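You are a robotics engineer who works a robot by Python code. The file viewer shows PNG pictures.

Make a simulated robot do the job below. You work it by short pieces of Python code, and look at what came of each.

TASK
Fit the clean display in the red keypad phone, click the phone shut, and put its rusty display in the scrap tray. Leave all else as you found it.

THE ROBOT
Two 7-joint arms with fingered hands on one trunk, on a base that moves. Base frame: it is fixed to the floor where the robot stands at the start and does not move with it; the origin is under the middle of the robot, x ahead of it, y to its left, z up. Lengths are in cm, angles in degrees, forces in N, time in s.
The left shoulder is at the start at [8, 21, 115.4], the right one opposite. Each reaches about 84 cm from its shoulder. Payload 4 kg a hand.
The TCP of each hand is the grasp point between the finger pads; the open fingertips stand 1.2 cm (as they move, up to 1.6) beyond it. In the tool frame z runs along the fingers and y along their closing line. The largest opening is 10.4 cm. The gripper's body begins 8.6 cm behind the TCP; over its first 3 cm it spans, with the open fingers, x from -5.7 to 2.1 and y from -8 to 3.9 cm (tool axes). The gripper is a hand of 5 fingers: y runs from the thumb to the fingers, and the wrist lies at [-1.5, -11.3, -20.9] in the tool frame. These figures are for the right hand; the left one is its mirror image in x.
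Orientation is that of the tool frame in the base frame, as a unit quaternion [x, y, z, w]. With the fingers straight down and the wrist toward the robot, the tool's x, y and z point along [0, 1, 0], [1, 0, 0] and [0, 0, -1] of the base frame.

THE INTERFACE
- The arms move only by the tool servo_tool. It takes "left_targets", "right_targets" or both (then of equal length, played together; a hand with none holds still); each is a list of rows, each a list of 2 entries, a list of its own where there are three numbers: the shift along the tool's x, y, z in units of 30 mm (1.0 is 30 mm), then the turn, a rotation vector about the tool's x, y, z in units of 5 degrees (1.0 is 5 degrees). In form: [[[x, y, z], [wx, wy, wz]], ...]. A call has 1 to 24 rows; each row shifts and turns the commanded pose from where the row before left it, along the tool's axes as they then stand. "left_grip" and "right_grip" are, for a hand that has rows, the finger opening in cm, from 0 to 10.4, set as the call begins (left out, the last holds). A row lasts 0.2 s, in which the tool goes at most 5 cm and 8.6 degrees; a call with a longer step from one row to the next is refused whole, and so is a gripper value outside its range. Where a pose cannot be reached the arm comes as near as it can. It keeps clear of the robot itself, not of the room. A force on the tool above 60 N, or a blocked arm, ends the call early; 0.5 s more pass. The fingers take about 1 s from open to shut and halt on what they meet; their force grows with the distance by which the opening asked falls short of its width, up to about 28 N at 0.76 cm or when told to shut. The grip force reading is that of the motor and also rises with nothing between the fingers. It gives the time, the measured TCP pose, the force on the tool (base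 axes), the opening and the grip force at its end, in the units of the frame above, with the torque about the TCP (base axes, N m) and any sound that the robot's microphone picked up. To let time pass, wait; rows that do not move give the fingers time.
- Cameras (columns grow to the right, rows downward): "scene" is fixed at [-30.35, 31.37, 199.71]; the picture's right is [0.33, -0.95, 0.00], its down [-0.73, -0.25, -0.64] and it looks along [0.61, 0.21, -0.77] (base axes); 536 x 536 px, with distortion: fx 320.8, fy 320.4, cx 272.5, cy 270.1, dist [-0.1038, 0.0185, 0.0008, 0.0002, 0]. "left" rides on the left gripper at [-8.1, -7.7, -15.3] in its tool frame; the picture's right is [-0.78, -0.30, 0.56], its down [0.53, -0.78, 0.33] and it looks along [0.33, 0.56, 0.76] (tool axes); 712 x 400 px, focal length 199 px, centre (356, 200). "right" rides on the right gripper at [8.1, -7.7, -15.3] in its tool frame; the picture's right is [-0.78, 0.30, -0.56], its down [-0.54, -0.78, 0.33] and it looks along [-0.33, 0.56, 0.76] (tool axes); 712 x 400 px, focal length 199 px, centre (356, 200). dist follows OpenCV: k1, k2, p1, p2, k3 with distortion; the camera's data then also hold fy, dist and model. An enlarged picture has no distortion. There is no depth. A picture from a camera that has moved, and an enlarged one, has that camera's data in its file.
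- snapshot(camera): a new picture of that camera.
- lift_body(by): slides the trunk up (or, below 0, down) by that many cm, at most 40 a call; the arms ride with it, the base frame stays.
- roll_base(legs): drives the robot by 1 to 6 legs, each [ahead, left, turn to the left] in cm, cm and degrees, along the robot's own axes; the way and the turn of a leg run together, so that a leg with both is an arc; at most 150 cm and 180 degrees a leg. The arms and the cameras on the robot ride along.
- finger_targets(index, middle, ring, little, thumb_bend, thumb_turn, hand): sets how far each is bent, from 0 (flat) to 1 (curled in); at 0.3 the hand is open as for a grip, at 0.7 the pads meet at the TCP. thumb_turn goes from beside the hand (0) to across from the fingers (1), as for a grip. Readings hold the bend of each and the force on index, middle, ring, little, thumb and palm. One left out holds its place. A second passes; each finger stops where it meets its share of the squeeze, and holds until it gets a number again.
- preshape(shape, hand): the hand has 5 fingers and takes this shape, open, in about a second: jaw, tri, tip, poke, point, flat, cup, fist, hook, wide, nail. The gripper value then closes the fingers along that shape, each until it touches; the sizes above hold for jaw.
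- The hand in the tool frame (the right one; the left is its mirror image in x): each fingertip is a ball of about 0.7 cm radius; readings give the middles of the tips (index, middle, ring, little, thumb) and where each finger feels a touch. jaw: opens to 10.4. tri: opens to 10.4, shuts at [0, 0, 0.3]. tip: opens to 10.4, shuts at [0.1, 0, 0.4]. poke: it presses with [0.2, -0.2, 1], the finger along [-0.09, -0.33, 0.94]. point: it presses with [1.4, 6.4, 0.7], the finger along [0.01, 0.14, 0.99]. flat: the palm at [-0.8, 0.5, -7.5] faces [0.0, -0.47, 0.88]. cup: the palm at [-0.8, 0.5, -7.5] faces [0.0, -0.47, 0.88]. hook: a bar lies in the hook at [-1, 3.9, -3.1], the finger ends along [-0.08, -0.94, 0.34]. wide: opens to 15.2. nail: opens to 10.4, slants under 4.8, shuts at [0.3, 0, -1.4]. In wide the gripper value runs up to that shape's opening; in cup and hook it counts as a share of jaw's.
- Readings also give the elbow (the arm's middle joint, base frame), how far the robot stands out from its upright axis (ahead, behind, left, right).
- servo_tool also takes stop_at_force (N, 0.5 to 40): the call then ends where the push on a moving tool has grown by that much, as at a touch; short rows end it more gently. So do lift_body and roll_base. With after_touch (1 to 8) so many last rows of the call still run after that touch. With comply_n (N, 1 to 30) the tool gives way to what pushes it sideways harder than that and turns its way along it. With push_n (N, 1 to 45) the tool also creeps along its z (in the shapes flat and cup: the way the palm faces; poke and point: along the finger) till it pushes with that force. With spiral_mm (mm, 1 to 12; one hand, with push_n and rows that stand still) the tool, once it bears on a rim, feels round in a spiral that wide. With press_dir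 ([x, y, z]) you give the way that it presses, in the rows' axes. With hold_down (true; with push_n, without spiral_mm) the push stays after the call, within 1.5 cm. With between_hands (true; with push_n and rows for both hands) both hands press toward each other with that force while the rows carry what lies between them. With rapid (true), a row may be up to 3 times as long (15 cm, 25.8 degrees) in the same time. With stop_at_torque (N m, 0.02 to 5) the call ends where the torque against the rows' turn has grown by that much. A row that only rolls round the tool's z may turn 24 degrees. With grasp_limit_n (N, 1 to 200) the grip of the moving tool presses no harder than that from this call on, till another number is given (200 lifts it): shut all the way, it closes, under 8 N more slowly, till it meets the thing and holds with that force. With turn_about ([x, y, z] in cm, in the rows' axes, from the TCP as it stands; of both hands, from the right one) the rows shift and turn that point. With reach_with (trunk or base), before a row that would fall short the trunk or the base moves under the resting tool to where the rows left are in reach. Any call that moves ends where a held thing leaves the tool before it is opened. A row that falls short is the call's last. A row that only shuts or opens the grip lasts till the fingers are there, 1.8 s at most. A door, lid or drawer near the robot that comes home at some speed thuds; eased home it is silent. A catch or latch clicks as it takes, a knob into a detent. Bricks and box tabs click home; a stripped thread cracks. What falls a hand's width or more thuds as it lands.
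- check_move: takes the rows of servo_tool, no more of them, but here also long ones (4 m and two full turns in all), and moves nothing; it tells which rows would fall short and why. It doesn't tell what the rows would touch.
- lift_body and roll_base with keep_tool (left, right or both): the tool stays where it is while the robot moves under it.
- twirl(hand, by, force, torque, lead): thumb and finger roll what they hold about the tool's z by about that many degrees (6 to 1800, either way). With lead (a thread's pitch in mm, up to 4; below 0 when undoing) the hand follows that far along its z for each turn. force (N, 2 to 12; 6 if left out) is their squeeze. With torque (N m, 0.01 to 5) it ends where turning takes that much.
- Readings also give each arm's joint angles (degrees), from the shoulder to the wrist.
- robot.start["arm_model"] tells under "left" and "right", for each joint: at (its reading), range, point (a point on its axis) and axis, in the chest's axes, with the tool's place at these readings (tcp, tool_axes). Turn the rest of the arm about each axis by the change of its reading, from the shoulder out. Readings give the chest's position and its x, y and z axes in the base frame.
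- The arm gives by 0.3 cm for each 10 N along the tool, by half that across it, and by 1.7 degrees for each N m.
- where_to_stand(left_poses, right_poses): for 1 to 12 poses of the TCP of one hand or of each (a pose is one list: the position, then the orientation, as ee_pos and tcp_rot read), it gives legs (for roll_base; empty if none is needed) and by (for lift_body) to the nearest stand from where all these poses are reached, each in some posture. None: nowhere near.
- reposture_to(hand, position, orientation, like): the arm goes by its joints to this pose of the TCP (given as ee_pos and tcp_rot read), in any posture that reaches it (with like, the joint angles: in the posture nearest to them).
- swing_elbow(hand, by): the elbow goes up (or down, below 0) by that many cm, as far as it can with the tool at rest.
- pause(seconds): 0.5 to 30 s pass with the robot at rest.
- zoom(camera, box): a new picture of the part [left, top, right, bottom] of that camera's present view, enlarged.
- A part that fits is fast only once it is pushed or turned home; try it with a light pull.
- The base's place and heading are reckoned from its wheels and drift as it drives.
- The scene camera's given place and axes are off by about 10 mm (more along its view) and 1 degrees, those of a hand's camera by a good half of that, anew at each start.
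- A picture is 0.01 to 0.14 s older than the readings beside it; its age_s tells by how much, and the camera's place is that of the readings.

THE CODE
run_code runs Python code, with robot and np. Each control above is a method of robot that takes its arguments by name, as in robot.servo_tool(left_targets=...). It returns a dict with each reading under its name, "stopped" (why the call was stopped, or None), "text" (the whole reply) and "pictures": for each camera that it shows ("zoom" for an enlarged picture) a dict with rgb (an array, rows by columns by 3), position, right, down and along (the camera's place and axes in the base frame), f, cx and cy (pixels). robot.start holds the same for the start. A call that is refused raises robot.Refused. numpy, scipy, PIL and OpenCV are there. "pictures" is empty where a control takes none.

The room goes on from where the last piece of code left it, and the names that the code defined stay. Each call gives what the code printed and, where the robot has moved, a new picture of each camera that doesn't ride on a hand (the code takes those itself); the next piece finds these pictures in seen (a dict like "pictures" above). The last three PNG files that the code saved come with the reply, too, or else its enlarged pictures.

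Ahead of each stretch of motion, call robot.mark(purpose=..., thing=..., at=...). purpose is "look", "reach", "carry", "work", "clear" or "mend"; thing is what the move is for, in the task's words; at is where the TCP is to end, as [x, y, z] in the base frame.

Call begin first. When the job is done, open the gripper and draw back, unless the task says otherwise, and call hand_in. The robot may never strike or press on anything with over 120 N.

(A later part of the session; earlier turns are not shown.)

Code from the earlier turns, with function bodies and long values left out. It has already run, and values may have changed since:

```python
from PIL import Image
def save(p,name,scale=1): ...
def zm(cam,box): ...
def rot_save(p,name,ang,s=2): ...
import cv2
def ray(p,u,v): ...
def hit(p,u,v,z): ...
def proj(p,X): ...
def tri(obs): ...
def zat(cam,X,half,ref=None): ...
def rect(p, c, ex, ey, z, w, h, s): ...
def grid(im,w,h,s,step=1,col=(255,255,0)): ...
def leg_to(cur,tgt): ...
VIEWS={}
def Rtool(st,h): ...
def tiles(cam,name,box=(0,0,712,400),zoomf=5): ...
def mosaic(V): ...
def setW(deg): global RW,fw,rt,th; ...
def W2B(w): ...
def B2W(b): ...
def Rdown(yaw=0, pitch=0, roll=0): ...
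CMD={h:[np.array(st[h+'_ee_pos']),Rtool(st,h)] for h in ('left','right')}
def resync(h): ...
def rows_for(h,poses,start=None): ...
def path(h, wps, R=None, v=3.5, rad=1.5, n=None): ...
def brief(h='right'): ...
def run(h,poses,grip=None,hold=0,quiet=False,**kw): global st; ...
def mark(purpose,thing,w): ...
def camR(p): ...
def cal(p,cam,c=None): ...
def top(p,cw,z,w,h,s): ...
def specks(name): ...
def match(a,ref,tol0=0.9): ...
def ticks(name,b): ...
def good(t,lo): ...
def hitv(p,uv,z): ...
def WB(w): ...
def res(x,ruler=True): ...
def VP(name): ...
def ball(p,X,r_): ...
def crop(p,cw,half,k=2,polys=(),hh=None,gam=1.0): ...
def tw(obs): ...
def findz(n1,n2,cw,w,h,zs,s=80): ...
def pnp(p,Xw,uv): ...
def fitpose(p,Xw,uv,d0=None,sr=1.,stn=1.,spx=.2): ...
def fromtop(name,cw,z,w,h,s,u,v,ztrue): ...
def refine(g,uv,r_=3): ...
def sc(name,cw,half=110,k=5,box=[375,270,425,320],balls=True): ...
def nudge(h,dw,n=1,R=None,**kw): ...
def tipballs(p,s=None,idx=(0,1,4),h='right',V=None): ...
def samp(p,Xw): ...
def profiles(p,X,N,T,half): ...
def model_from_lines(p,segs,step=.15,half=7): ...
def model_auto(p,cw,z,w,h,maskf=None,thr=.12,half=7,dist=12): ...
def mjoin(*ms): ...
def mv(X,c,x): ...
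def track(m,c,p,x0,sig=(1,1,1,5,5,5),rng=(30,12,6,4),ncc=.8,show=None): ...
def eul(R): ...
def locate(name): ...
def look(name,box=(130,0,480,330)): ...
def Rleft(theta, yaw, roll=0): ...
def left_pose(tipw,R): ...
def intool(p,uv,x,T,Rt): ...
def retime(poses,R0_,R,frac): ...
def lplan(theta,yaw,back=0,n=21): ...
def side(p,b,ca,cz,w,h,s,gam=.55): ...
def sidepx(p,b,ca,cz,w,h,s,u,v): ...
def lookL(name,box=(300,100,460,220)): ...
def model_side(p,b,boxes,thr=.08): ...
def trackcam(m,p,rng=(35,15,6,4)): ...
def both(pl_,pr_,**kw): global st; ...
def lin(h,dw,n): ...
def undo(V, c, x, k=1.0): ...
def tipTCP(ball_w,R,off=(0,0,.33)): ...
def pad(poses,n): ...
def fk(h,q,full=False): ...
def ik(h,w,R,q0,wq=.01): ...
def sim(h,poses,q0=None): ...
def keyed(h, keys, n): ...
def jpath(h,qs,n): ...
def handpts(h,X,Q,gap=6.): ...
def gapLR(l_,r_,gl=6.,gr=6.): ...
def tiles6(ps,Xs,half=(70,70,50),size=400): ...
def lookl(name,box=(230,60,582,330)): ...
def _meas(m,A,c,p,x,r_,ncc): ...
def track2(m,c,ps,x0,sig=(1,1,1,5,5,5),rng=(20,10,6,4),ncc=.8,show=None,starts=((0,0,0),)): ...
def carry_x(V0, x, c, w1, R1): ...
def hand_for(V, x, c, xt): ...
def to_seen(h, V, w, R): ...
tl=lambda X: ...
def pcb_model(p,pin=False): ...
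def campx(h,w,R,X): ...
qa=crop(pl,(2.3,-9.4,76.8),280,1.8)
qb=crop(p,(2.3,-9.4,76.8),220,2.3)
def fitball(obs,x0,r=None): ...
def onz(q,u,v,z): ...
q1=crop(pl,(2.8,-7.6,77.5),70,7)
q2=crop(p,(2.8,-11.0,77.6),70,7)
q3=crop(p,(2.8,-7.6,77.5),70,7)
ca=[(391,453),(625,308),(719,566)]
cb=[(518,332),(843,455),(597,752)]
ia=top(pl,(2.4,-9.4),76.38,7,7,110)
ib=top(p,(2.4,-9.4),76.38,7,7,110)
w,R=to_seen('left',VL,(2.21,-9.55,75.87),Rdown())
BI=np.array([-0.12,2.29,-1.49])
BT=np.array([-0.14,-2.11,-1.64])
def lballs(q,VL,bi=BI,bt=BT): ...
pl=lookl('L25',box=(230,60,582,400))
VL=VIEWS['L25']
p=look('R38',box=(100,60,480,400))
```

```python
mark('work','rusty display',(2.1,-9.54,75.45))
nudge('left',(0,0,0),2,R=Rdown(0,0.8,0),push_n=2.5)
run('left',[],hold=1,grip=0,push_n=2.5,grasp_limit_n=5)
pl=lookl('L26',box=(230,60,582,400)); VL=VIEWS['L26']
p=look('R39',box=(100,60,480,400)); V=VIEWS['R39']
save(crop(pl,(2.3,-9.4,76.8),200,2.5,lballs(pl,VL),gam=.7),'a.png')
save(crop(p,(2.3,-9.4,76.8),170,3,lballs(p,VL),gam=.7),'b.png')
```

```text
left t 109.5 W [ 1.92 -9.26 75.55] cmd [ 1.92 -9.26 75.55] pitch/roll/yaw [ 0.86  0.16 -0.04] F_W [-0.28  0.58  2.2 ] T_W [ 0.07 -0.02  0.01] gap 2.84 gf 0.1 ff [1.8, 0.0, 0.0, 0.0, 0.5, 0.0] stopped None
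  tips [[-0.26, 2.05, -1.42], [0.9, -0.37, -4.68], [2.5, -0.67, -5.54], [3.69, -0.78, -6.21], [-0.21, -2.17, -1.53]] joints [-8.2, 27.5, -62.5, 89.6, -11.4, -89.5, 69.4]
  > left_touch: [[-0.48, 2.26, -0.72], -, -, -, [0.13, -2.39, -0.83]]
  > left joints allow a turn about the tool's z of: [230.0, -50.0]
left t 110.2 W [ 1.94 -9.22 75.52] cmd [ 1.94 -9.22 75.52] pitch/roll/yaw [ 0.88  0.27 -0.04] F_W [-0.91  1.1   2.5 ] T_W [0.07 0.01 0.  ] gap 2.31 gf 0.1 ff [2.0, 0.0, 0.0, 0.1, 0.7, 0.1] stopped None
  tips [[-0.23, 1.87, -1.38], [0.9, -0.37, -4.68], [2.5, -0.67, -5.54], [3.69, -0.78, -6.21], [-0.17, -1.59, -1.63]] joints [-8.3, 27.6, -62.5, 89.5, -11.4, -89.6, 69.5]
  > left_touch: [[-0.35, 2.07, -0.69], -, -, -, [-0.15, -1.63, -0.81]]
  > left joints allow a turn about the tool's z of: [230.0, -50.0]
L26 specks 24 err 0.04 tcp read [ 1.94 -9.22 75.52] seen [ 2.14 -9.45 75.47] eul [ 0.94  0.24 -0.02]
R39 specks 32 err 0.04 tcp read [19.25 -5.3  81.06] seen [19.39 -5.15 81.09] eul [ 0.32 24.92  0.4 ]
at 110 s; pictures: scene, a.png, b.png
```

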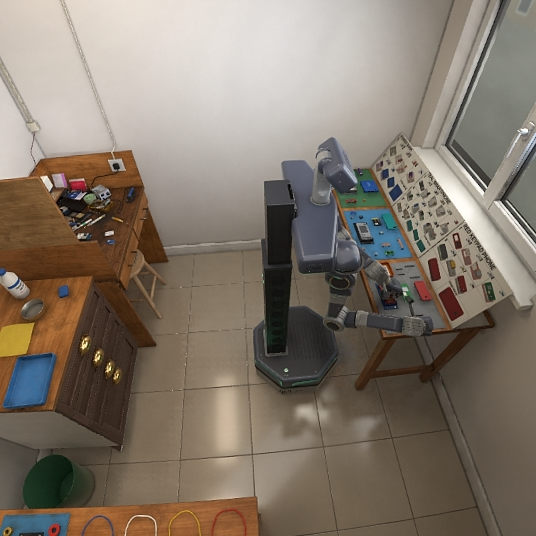

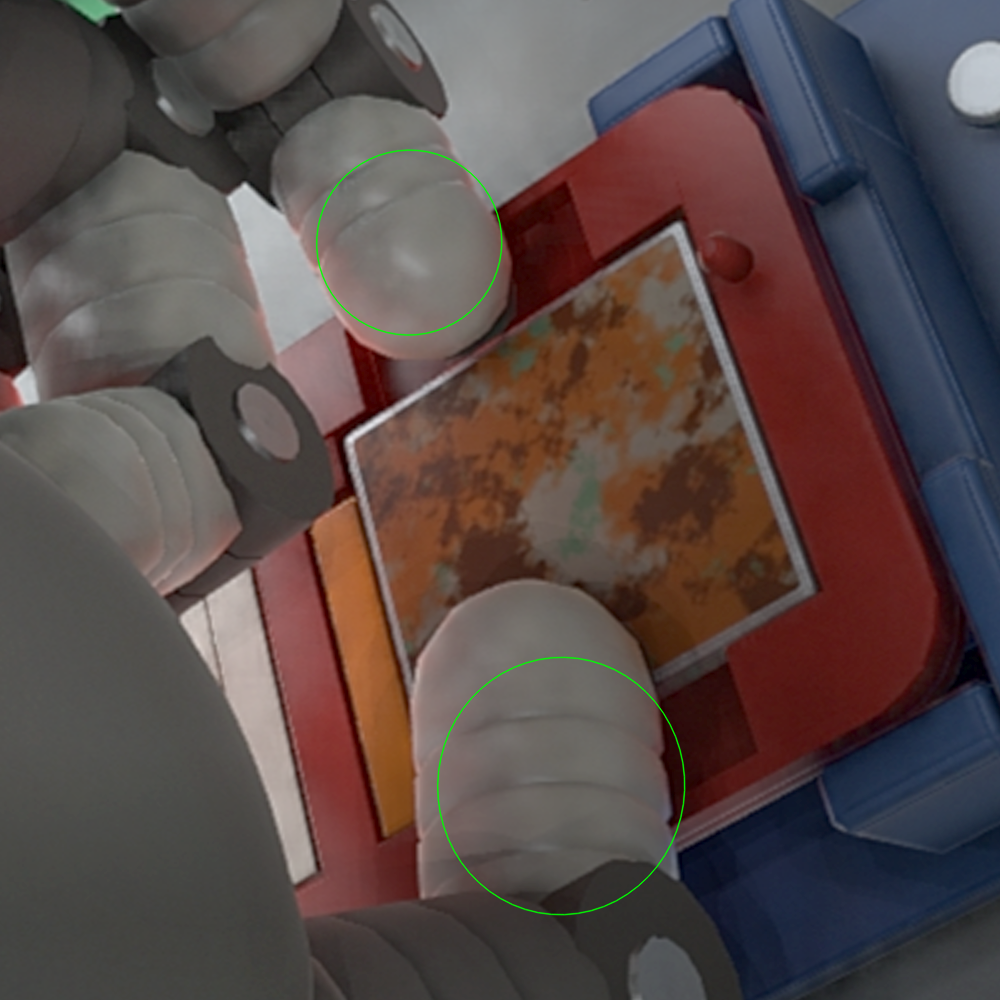

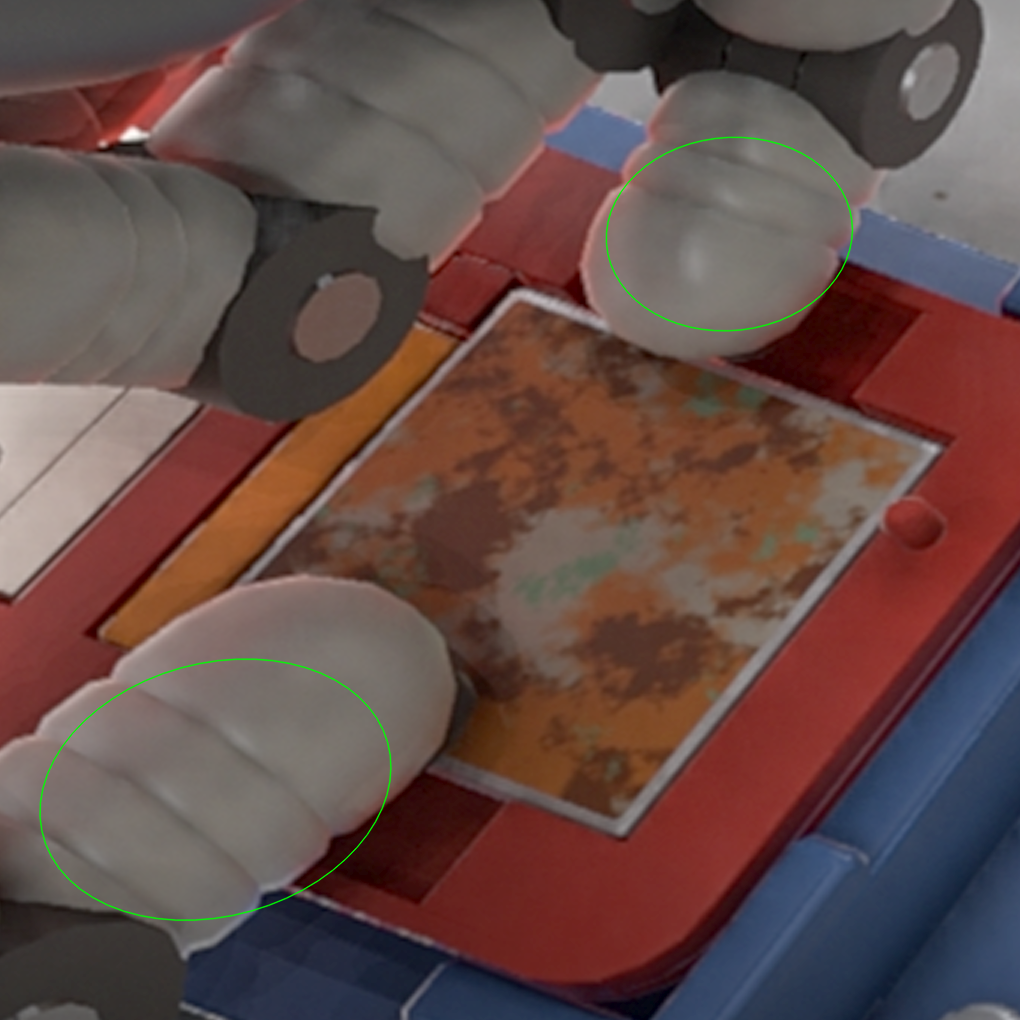

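```python
pl=lookl('L27',box=(230,60,582,400)); VL=VIEWS['L27']
p=look('R40',box=(100,60,480,400)); V=VIEWS['R40']
save(crop(p,(2.3,-10.4,77.2),260,2,gam=.6),'a.png')
save(crop(pl,(2.3,-10.4,77.2),280,1.8,gam=.6),'b.png')
for n in VIEWS:
    V_=VIEWS[n]
    if 'st' in V_: print(n,V_['st']['time'],V_['st'].get('left_shape'),V_['st']['left_finger_gap'],B2W(V_['st']['left_ee_pos']),V_['st'].get('right_shape'),V_['st']['right_finger_gap'],B2W(V_['st']['right_ee_pos']))
```

```text
L27 specks 24 err 0.05 tcp read [ 1.94 -9.22 75.52] seen [ 2.14 -9.45 75.47] eul [ 0.94  0.24 -0.02]
R40 specks 32 err 0.04 tcp read [19.25 -5.3  81.06] seen [19.39 -5.15 81.09] eul [ 0.32 24.92  0.4 ]
R1 5.9 jaw 10.38 [-32.66   1.41  88.18] jaw 10.36 [ 9.5  -1.47 96.69]
L1 5.9 jaw 10.38 [-32.66   1.41  88.18] jaw 10.36 [ 9.5  -1.47 96.69]
R2 9.6 jaw 10.38 [-32.62   1.4   88.21] tri 6.95 [ 0.01 -9.44 82.01]
R3 10.7 jaw 10.38 [-32.62   1.39  88.21] tri 6.08 [-0.74 -9.52 77.79]
R4 11.2 jaw 10.38 [-32.62   1.4   88.21] tri 6.08 [-0.66 -9.26 77.9 ]
R5 12.5 jaw 10.38 [-32.62   1.39  88.22] tri 4.44 [-0.55 -9.24 77.72]
R6 14.0 jaw 10.38 [-32.62   1.4   88.21] tri 4.37 [-0.6  -9.2  78.86]
R7 16.9 jaw 10.38 [-32.62   1.4   88.21] tri 4.3 [-0.56 -9.11 77.77]
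L2 18.5 point 0.03 [-32.61   1.39  88.22] tri 4.3 [-0.57 -9.1  77.78]
L3 25.9 fingers 9.85 [ -5.15 -18.7   72.87] tri 4.23 [-0.54 -9.12 77.78]
R8 25.9 fingers 9.85 [ -5.15 -18.7   72.87] tri 4.23 [-0.54 -9.12 77.78]
L4 27.6 fingers 10.19 [ -4.93 -16.84  73.11] tri 4.22 [-0.54 -9.12 77.79]
R9 27.6 fingers 10.19 [ -4.93 -16.84  73.11] tri 4.22 [-0.54 -9.12 77.79]
L5 29.4 fingers 9.86 [ -4.87 -16.46  73.16] tri 4.19 [-0.69 -9.14 77.79]
R10 29.4 fingers 9.86 [ -4.87 -16.46  73.16] tri 4.19 [-0.69 -9.14 77.79]
L6 32.0 fingers 10.14 [ -5.02 -16.05  73.11] tri 3.61 [-0.54 -8.8  78.81]
R11 32.0 fingers 10.14 [ -5.02 -16.05  73.11] tri 3.61 [-0.54 -8.8  78.81]
L7 33.7 fingers 10.27 [ -4.92 -17.51  73.1 ] tri 3.58 [-0.55 -9.01 78.42]
R12 33.7 fingers 10.27 [ -4.92 -17.51  73.1 ] tri 3.58 [-0.55 -9.01 78.42]
L8 35.2 fingers 10.27 [ -4.93 -17.5   73.08] tri 3.51 [-0.63 -8.83 78.04]
R13 35.2 fingers 10.27 [ -4.93 -17.5   73.08] tri 3.51 [-0.63 -8.83 78.04]
R14 37.8 fingers 10.27 [ -4.93 -17.53  73.08] tri 6.25 [-0.76 -8.81 77.91]
R15 45.4 fingers 7.32 [-10.07 -10.46  84.13] tip 9.74 [ 2.71 -9.23 81.79]
L9 45.4 fingers 7.32 [-10.07 -10.46  84.13] tip 9.74 [ 2.71 -9.23 81.79]
L10 64.4 fingers 7.82 [-2.62 -8.75 76.03] tip 6.32 [ 0.58 -9.21 77.28]
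R16 64.4 fingers 7.82 [-2.62 -8.75 76.03] tip 6.32 [ 0.58 -9.21 77.28]
L11 66.4 fingers 4.54 [-2.79 -9.29 76.14] tip 6.32 [ 0.67 -9.29 77.43]
R17 66.4 fingers 4.54 [-2.79 -9.29 76.14] tip 6.32 [ 0.67 -9.29 77.43]
R18 67.8 fingers 8.04 [-2.9  -8.85 76.05] tip 6.32 [ 0.46 -9.31 77.48]
L12 67.8 fingers 8.04 [-2.9  -8.85 76.05] tip 6.32 [ 0.46 -9.31 77.48]
R19 70.3 fingers 8.06 [-2.9  -8.86 76.05] tip 4.36 [ 0.61 -9.32 78.83]
L13 70.3 fingers 8.06 [-2.9  -8.86 76.05] tip 4.36 [ 0.61 -9.32 78.83]
R20 73.0 fingers 8.06 [-15.06  -9.01  85.01] tip 4.1 [ 1.11 -9.16 80.89]
L14 73.0 fingers 8.06 [-15.06  -9.01  85.01] tip 4.1 [ 1.11 -9.16 80.89]
R21 75.7 fingers 8.06 [-15.    -9.02  84.98] tip 4.09 [ 0.88  8.88 77.55]
L15 75.7 fingers 8.06 [-15.    -9.02  84.98] tip 4.09 [ 0.88  8.88 77.55]
R22 77.3 fingers 8.06 [-15.    -9.02  84.98] tip 4.09 [ 0.8   8.9  76.31]
L16 77.3 fingers 8.06 [-15.    -9.02  84.98] tip 4.09 [ 0.8   8.9  76.31]
R23 83.5 fingers 8.06 [-15.01  -9.01  85.02] nail 4.2 [-0.69 -9.34 79.22]
L17 83.5 fingers 8.06 [-15.01  -9.01  85.02] nail 4.2 [-0.69 -9.34 79.22]
R24 84.7 fingers 8.06 [-15.    -9.02  85.02] nail 4.2 [-0.44 -9.28 76.27]
R25 86.5 fingers 8.06 [-15.01  -9.02  85.03] nail 4.2 [-0.44 -9.26 75.72]
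L18 86.5 fingers 8.06 [-15.01  -9.02  85.03] nail 4.2 [-0.44 -9.26 75.72]
R26 87.0 fingers 8.06 [-15.    -9.04  85.04] nail 4.19 [-0.46 -9.27 75.72]
R27 88.3 fingers 8.06 [-15.01  -9.01  85.02] nail 4.04 [-0.46 -9.28 75.75]
R28 89.6 fingers 8.06 [-15.01  -9.02  85.03] nail 4.0 [-0.32 -9.48 77.2 ]
L19 89.6 fingers 8.06 [-15.01  -9.02  85.03] nail 4.0 [-0.32 -9.48 77.2 ]
R29 93.0 fingers 8.06 [-15.01  -9.01  85.02] nail 4.0 [-0.64  0.1  74.66]
L20 93.0 fingers 8.06 [-15.01  -9.01  85.02] nail 4.0 [-0.64  0.1  74.66]
R30 96.7 fingers 8.06 [-14.99  -9.02  85.03] nail 3.16 [10.58  8.65 75.55]
L21 96.7 fingers 8.06 [-14.99  -9.02  85.03] nail 3.16 [10.58  8.65 75.55]
R31 96.7 fingers 8.06 [-14.99  -9.02  85.03] nail 3.16 [10.58  8.65 75.55]
R32 97.8 fingers 8.06 [-15.    -9.01  85.03] nail 3.16 [10.35  8.04 73.99]
R33 99.5 fingers 8.06 [-14.99  -9.01  85.02] nail 3.2 [10.32  8.18 73.75]
R34 101.2 fingers 8.06 [-15.    -9.01  85.02] nail 2.84 [10.24  8.31 73.58]
R35 102.3 fingers 8.06 [-15.    -9.01  85.03] nail 2.64 [10.36  8.18 75.94]
L22 102.3 fingers 8.06 [-15.    -9.01  85.03] nail 2.64 [10.36  8.18 75.94]
L23 106.3 nail 3.03 [ 2.51 -9.36 76.78] nail 2.64 [19.26 -5.31 81.06]
R36 106.3 nail 3.03 [ 2.51 -9.36 76.78] nail 2.64 [19.26 -5.31 81.06]
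L24 107.4 nail 2.83 [ 1.95 -9.36 75.88] nail 2.64 [19.25 -5.3  81.06]
R37 107.4 nail 2.83 [ 1.95 -9.36 75.88] nail 2.64 [19.25 -5.3  81.06]
L25 108.9 nail 2.81 [ 1.9  -9.45 75.69] nail 2.64 [19.25 -5.31 81.06]
R38 108.9 nail 2.81 [ 1.9  -9.45 75.69] nail 2.64 [19.25 -5.31 81.06]
L26 110.2 nail 2.31 [ 1.94 -9.22 75.52] nail 2.64 [19.25 -5.3  81.06]
R39 110.2 nail 2.31 [ 1.94 -9.22 75.52] nail 2.64 [19.25 -5.3  81.06]
L27 110.2 nail 2.31 [ 1.94 -9.22 75.52] nail 2.64 [19.25 -5.3  81.06]
R40 110.2 nail 2.31 [ 1.94 -9.22 75.52] nail 2.64 [19.25 -5.3  81.06]
at 110 s; pictures: a.png, b.png
```

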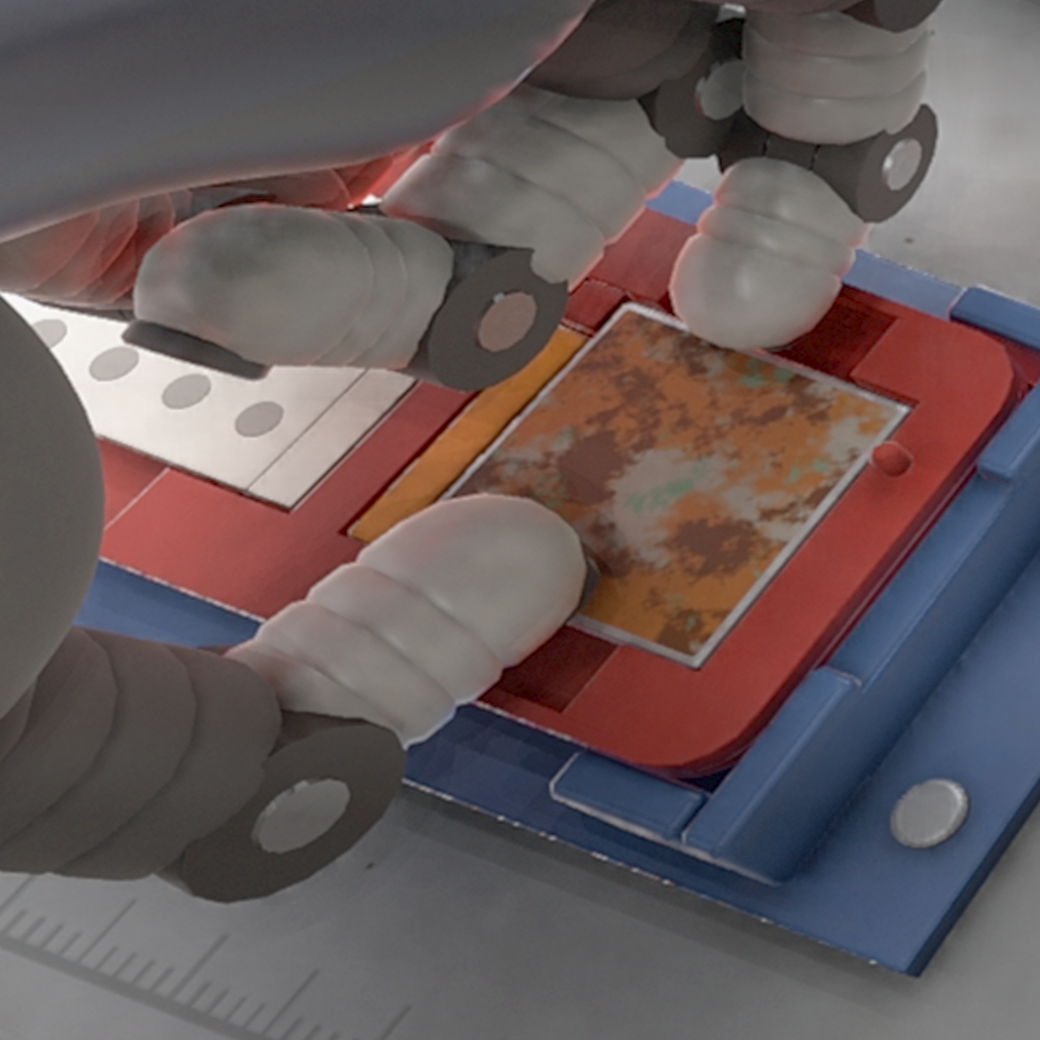

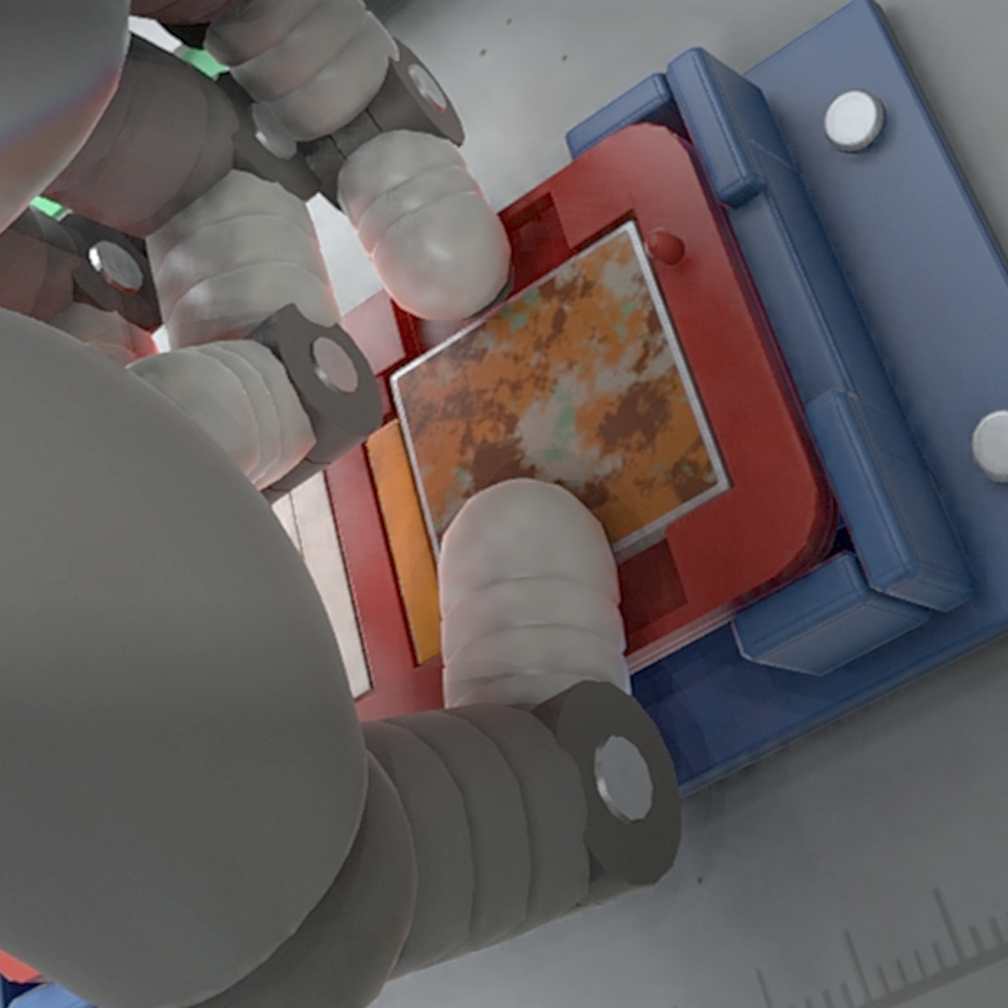

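```python
qa=crop(pl,(2.3,-10.4,77.2),280,1.8); qb=crop(p,(2.3,-10.4,77.2),260,2)
print('thumb knuckle',tw([(qa,624,778),(qb,301,816)]))
print('index knuckle',tw([(qa,427,87),(qb,902,161)]))
print('middle knuckle',tw([(qa,335,365),(qb,506,320)]))
oi=[(qa,[(510,255),(503,285),(475,312),(445,320),(415,314),(392,298),(377,272)]),(qb,[(671,285),(680,318),(710,341),(750,349),(790,340),(815,320)])]
ot=[(qa,[(528,478),(490,486),(455,512),(565,488),(595,515)]),(qb,[(490,494),(535,500),(570,520),(585,555),(578,600)])]
print(fitball(oi,(2.3,-7.4,77),.7)); print(fitball(ot,(2.3,-11,77.1),.81))
ims=[]
for n,hn,nv in (('L14','right','R20'),('L15','right','R21'),('L11','right','R17'),('L17','right','R23')):
    Vv=VIEWS[nv]; q=VP(n); 
    T=Vv.get('tcp',B2W(Vv['st']['right_ee_pos']))
    ims.append(cv2.resize(crop(q,T+[0,0,0.5],200,2,gam=.6)['rgb'],(800,800)))
Image.fromarray(np.vstack([np.hstack(ims[:2]),np.hstack(ims[2:])])).save('a.png')
```

```text
thumb knuckle (array([  2.9 , -13.27,  77.54]), array([0., 0.]))
index knuckle (array([ 2.85, -5.69, 77.3 ]), array([0.01, 0.01]))
middle knuckle (array([ 1.83, -8.99, 78.67]), array([0., 0.]))
(array([ 2.28, -7.42, 76.99,  0.7 ]), array([ 0.01,  0.02,  0.  , -0.  , -0.01, -0.  ,  0.01, -0.01,  0.  , -0.  ,  0.  , -0.  , -0.03,  0.  ]))
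(array([  2.24, -10.98,  77.07,   0.7 ]), array([-0.  , -0.  ,  0.01, -0.  , -0.  , -0.01, -0.  ,  0.01, -0.01,  0.01,  0.  ]))
at 110 s; pictures: a.png
```

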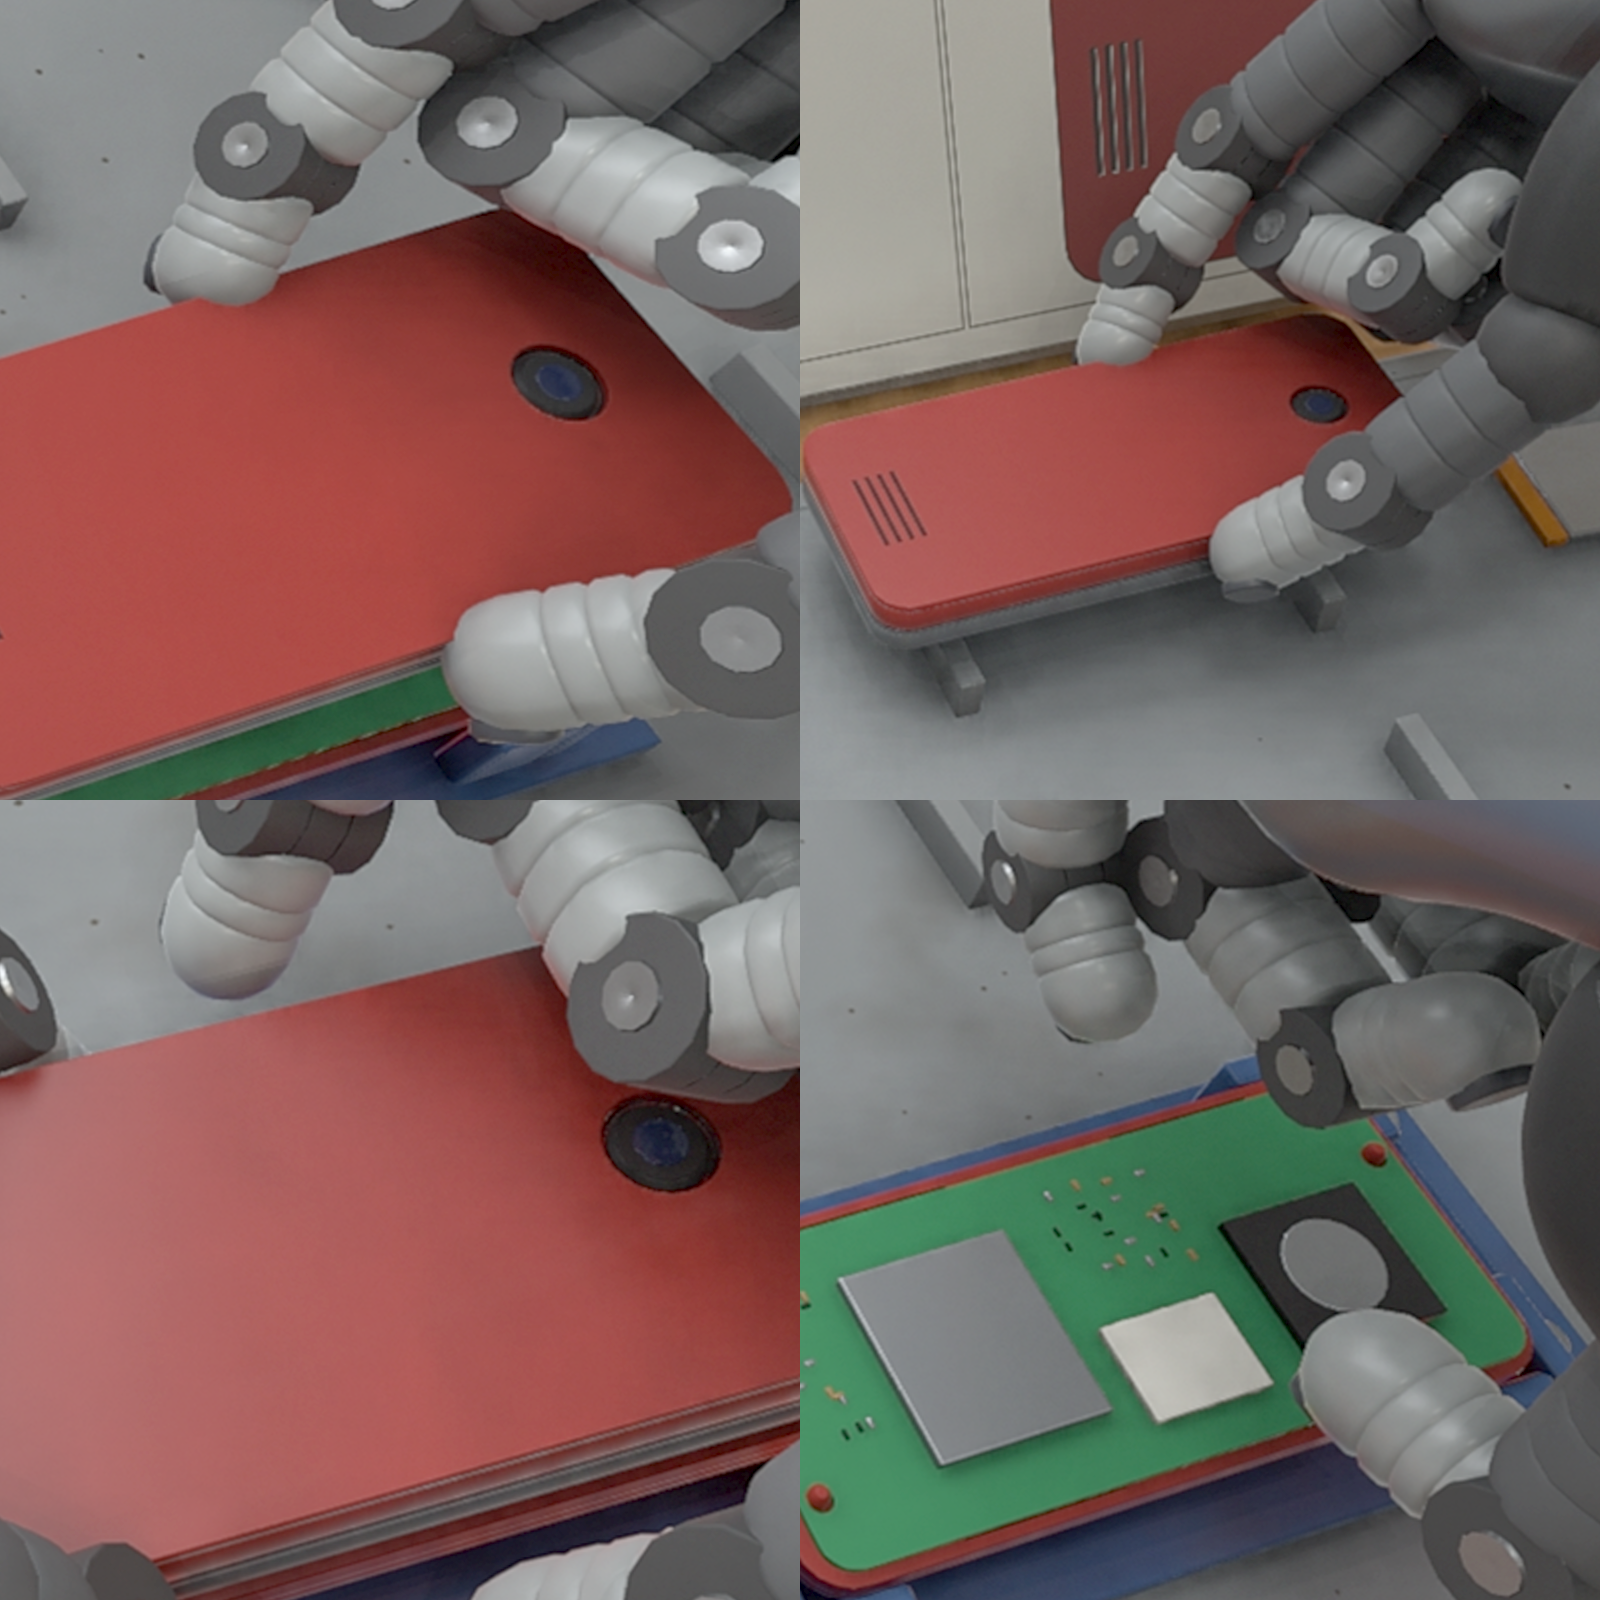

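```python
mark('mend','rusty display',(2.9,-9.5,75.7))
RL=Rdown(-1.4,3.4,-25)
w,R=to_seen('left',VL,(2.9,-9.51,76.05),RL)
c0=B2W(CMD['left'][0])
ps=[(W2B(c0+[0,0,0.3]),CMD['left'][1])]
save_=CMD['left']; CMD['left']=list(ps[0]); ps+=path('left',[(c0+w)/2+[0,0,.3],w],R,n=5); CMD['left']=save_
run('left',ps,grip=2.95,hold=1)
pl=lookl('L28',box=(230,60,582,400)); VL=VIEWS['L28']
p=look('R41',box=(100,60,480,400)); V=VIEWS['R41']
BI=np.array([-0.12,2.35,-1.49]);BT=np.array([-0.14,-2.17,-1.64])
save(crop(pl,(2.3,-9.4,76.8),200,2.5,lballs(pl,VL,BI,BT),gam=.7),'a.png')
save(crop(p,(2.3,-9.4,76.8),170,3,lballs(p,VL,BI,BT),gam=.7),'b.png')
```

```text
left t 111.9 W [ 2.74 -9.59 76.23] cmd [ 2.7  -9.29 76.1 ] pitch/roll/yaw [  3.66 -24.91  -1.28] F_W [-0.58 -0.28 -0.1 ] T_W [ 0.04 -0.02  0.02] gap 3.03 gf 0.0 ff [0.1, 0.0, 0.1, 0.0, 0.0, 0.0] stopped None
  tips [[-0.18, 2.25, -1.38], [0.9, -0.37, -4.68], [2.5, -0.67, -5.54], [3.69, -0.78, -6.21], [-0.22, -2.35, -1.49]] joints [12.8, 5.4, -62.2, 99.7, -14.4, -59.4, 61.7]
  > left joints allow a turn about the tool's z of: [240.0, -120.0]
L28 specks 22 err 0.04 tcp read [ 2.74 -9.59 76.23] seen [ 2.94 -9.66 76.02] eul [  3.74 -24.82  -1.35]
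R41 specks 32 err 0.04 tcp read [19.25 -5.32 81.07] seen [19.39 -5.18 81.11] eul [ 0.32 24.92  0.4 ]
at 112 s; pictures: scene, a.png, b.png
```

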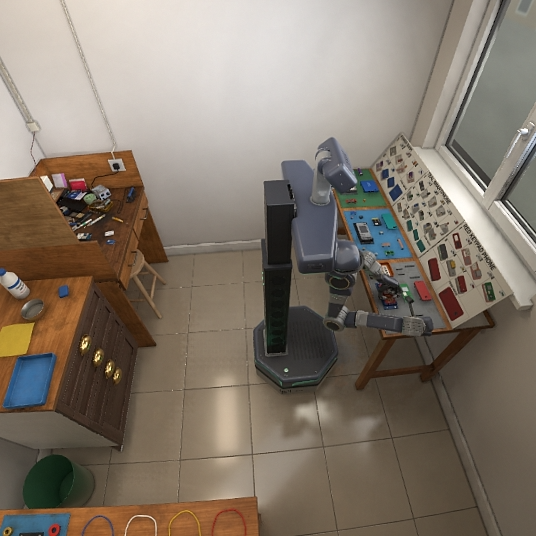

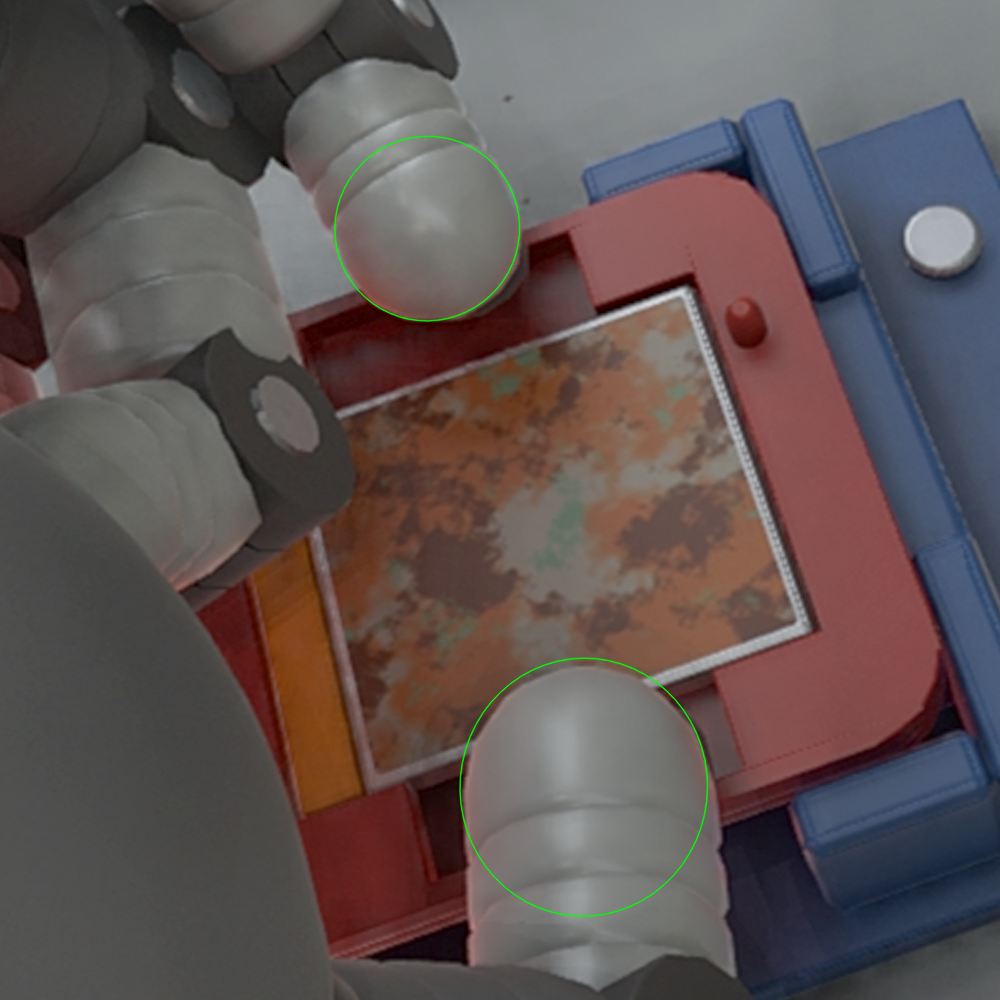

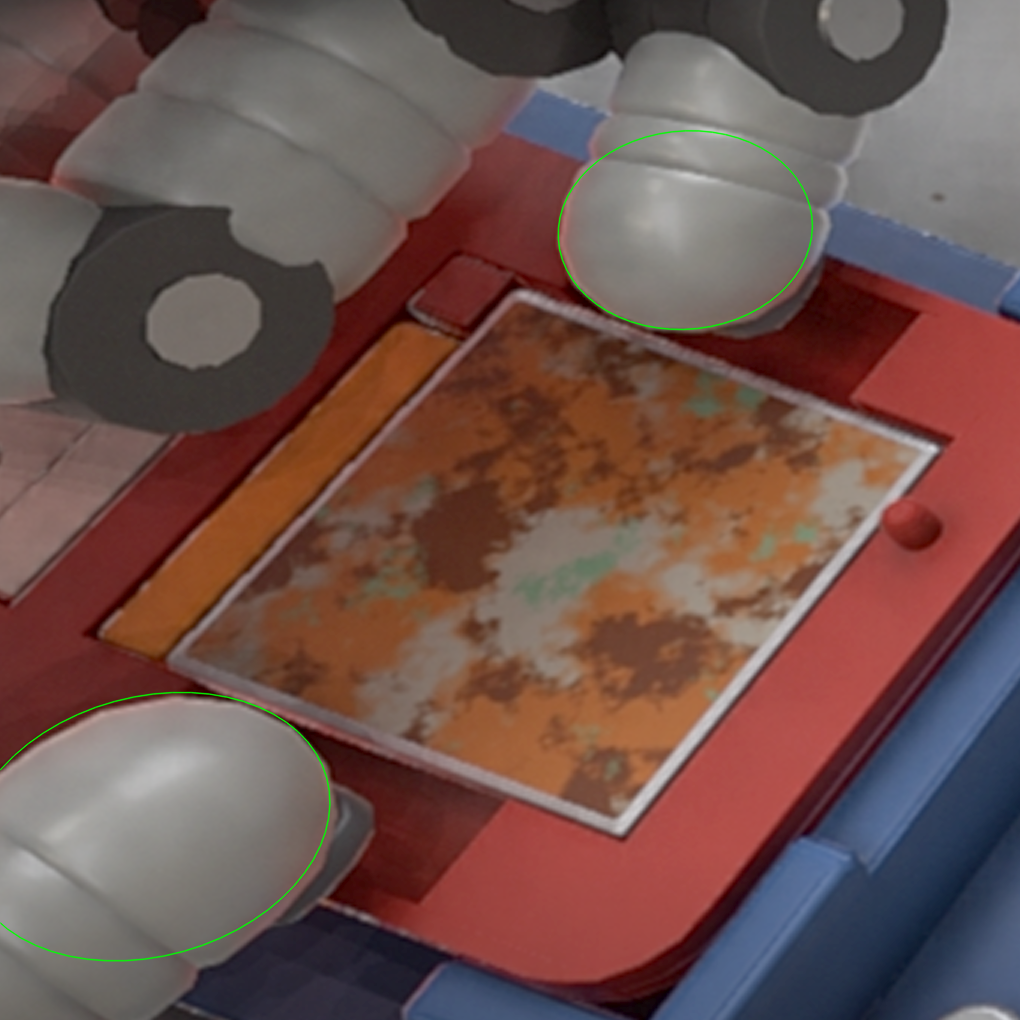

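```python
qa=crop(pl,(2.3,-9.4,76.8),200,2.5); qb=crop(p,(2.3,-9.4,76.8),170,3)
oi=[(qa,[(521,230),(510,272),(480,306),(430,321),(385,311),(350,280),(335,235)]),(qb,[(560,232),(575,280),(620,317),(680,329),(740,320),(790,285)])]
ot=[(qa,[(585,666),(530,679),(487,720),(640,679),(685,720)]),(qb,[(185,696),(245,704),(295,733),(325,775),(328,820),(305,875)])]
print(fitball(oi,(2.3,-7.4,77.5),.7)); print(fitball(ot,(2.3,-11.9,77.4),.81))
for z in (76.6,76.7): print(z,[onz(qb,*uv,z) for uv in [(335,785),(372,805),(374,830),(300,918),(730,336),(775,330),(805,303)]],[onz(qa,*uv,z) for uv in [(528,275),(510,298),(470,317)]])
print([onz(qa,*uv,76.33) for uv in [(690,286),(810,631),(368,789)]],[onz(qb,*uv,76.33) for uv in [(516,289),(942,447),(622,836),(167,660)]])
```

```text
(array([ 2.42, -7.4 , 77.53,  0.7 ]), array([ 0.01,  0.  ,  0.01, -0.  , -0.  ,  0.  ,  0.01,  0.  , -0.  , -0.  , -0.01,  0.  , -0.  ,  0.  ]))
(array([  2.37, -11.94,  77.37,   0.7 ]), array([-0.  , -0.  , -0.02,  0.  ,  0.  ,  0.01,  0.01,  0.  ,  0.  , -0.01, -0.01,  0.  ]))
76.6 [array([  2.54, -11.3 ,  76.6 ]), array([  2.83, -11.33,  76.6 ]), array([  2.96, -11.46,  76.6 ]), array([  2.98, -12.07,  76.6 ]), array([ 2.52, -7.75, 76.6 ]), array([ 2.76, -7.6 , 76.6 ]), array([ 2.79, -7.35, 76.6 ])] [array([ 2.97, -7.49, 76.6 ]), array([ 2.79, -7.63, 76.6 ]), array([ 2.44, -7.67, 76.6 ])]
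76.7 [array([  2.61, -11.31,  76.7 ]), array([  2.9 , -11.34,  76.7 ]), array([  3.03, -11.47,  76.7 ]), array([  3.05, -12.08,  76.7 ]), array([ 2.59, -7.77, 76.7 ]), array([ 2.83, -7.62, 76.7 ]), array([ 2.86, -7.37, 76.7 ])] [array([ 2.98, -7.55, 76.7 ]), array([ 2.79, -7.7 , 76.7 ]), array([ 2.45, -7.74, 76.7 ])]
[array([ 4.15, -7.93, 76.33]), array([  4.12, -10.98,  76.33]), array([  0.77, -10.96,  76.33])] [array([ 0.8 , -7.91, 76.33]), array([ 4.18, -7.89, 76.33]), array([  4.17, -10.96,  76.33]), array([  0.81, -10.95,  76.33])]
at 112 s; pictures: none, as the robot has not moved
```

```python
mark('reach','rusty display',(2.94,-9.46,75.65))
w,R=to_seen('left',VL,(2.97,-9.46,75.9),Rdown(-1.0,2.5,-25))
run('left',path('left',[w],R,n=1),quiet=True)
nudge('left',(0,0,-0.45),4,stop_at_force=2.5)
pl=lookl('L29',box=(230,60,582,400)); VL=VIEWS['L29']
p=look('R42',box=(100,60,480,400)); V=VIEWS['R42']
BI=np.array([-0.12,2.37,-1.49]);BT=np.array([-0.14,-2.2,-1.62])
save(crop(pl,(2.3,-9.4,76.8),200,2.5,lballs(pl,VL,BI,BT),gam=.7),'a.png')
save(crop(p,(2.3,-9.4,76.8),170,3,lballs(p,VL,BI,BT),gam=.7),'b.png')
```

```text
left t 113.7 W [ 2.58 -9.38 75.86] cmd [ 2.58 -9.38 75.86] pitch/roll/yaw [  2.51 -25.27  -0.81] F_W [ 0.05 -0.36  2.  ] T_W [-0.06  0.02  0.01] gap 2.96 gf 0.0 ff [0.0, 0.0, 0.0, 0.0, 1.2, 0.0] stopped stopped in row 4 (left hand): the force on the tool changed by as much as was asked; the commanded pose now lies on the row's line, as far along as the tool got
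  tips [[-0.18, 2.25, -1.38], [0.9, -0.37, -4.68], [2.5, -0.67, -5.54], [3.69, -0.78, -6.21], [-0.22, -2.35, -1.49]] joints [12.8, 6.4, -61.7, 99.0, -12.4, -59.6, 61.6]
  > left_touch: [-, -, -, -, [0.25, -2.5, -0.74]]
  > left joints allow a turn about the tool's z of: [230.0, -120.0]
  > stopped in row 4 (left hand): the force on the tool changed by as much as was asked; the commanded pose now lies on the row's line, as far along as the tool got
L29 specks 22 err 0.04 tcp read [ 2.58 -9.38 75.86] seen [ 2.89 -9.4  75.76] eul [  2.49 -25.18  -0.81]
R42 specks 32 err 0.04 tcp read [19.25 -5.32 81.06] seen [19.39 -5.18 81.1 ] eul [ 0.32 24.92  0.4 ]
at 114 s; pictures: scene, a.png, b.png
```

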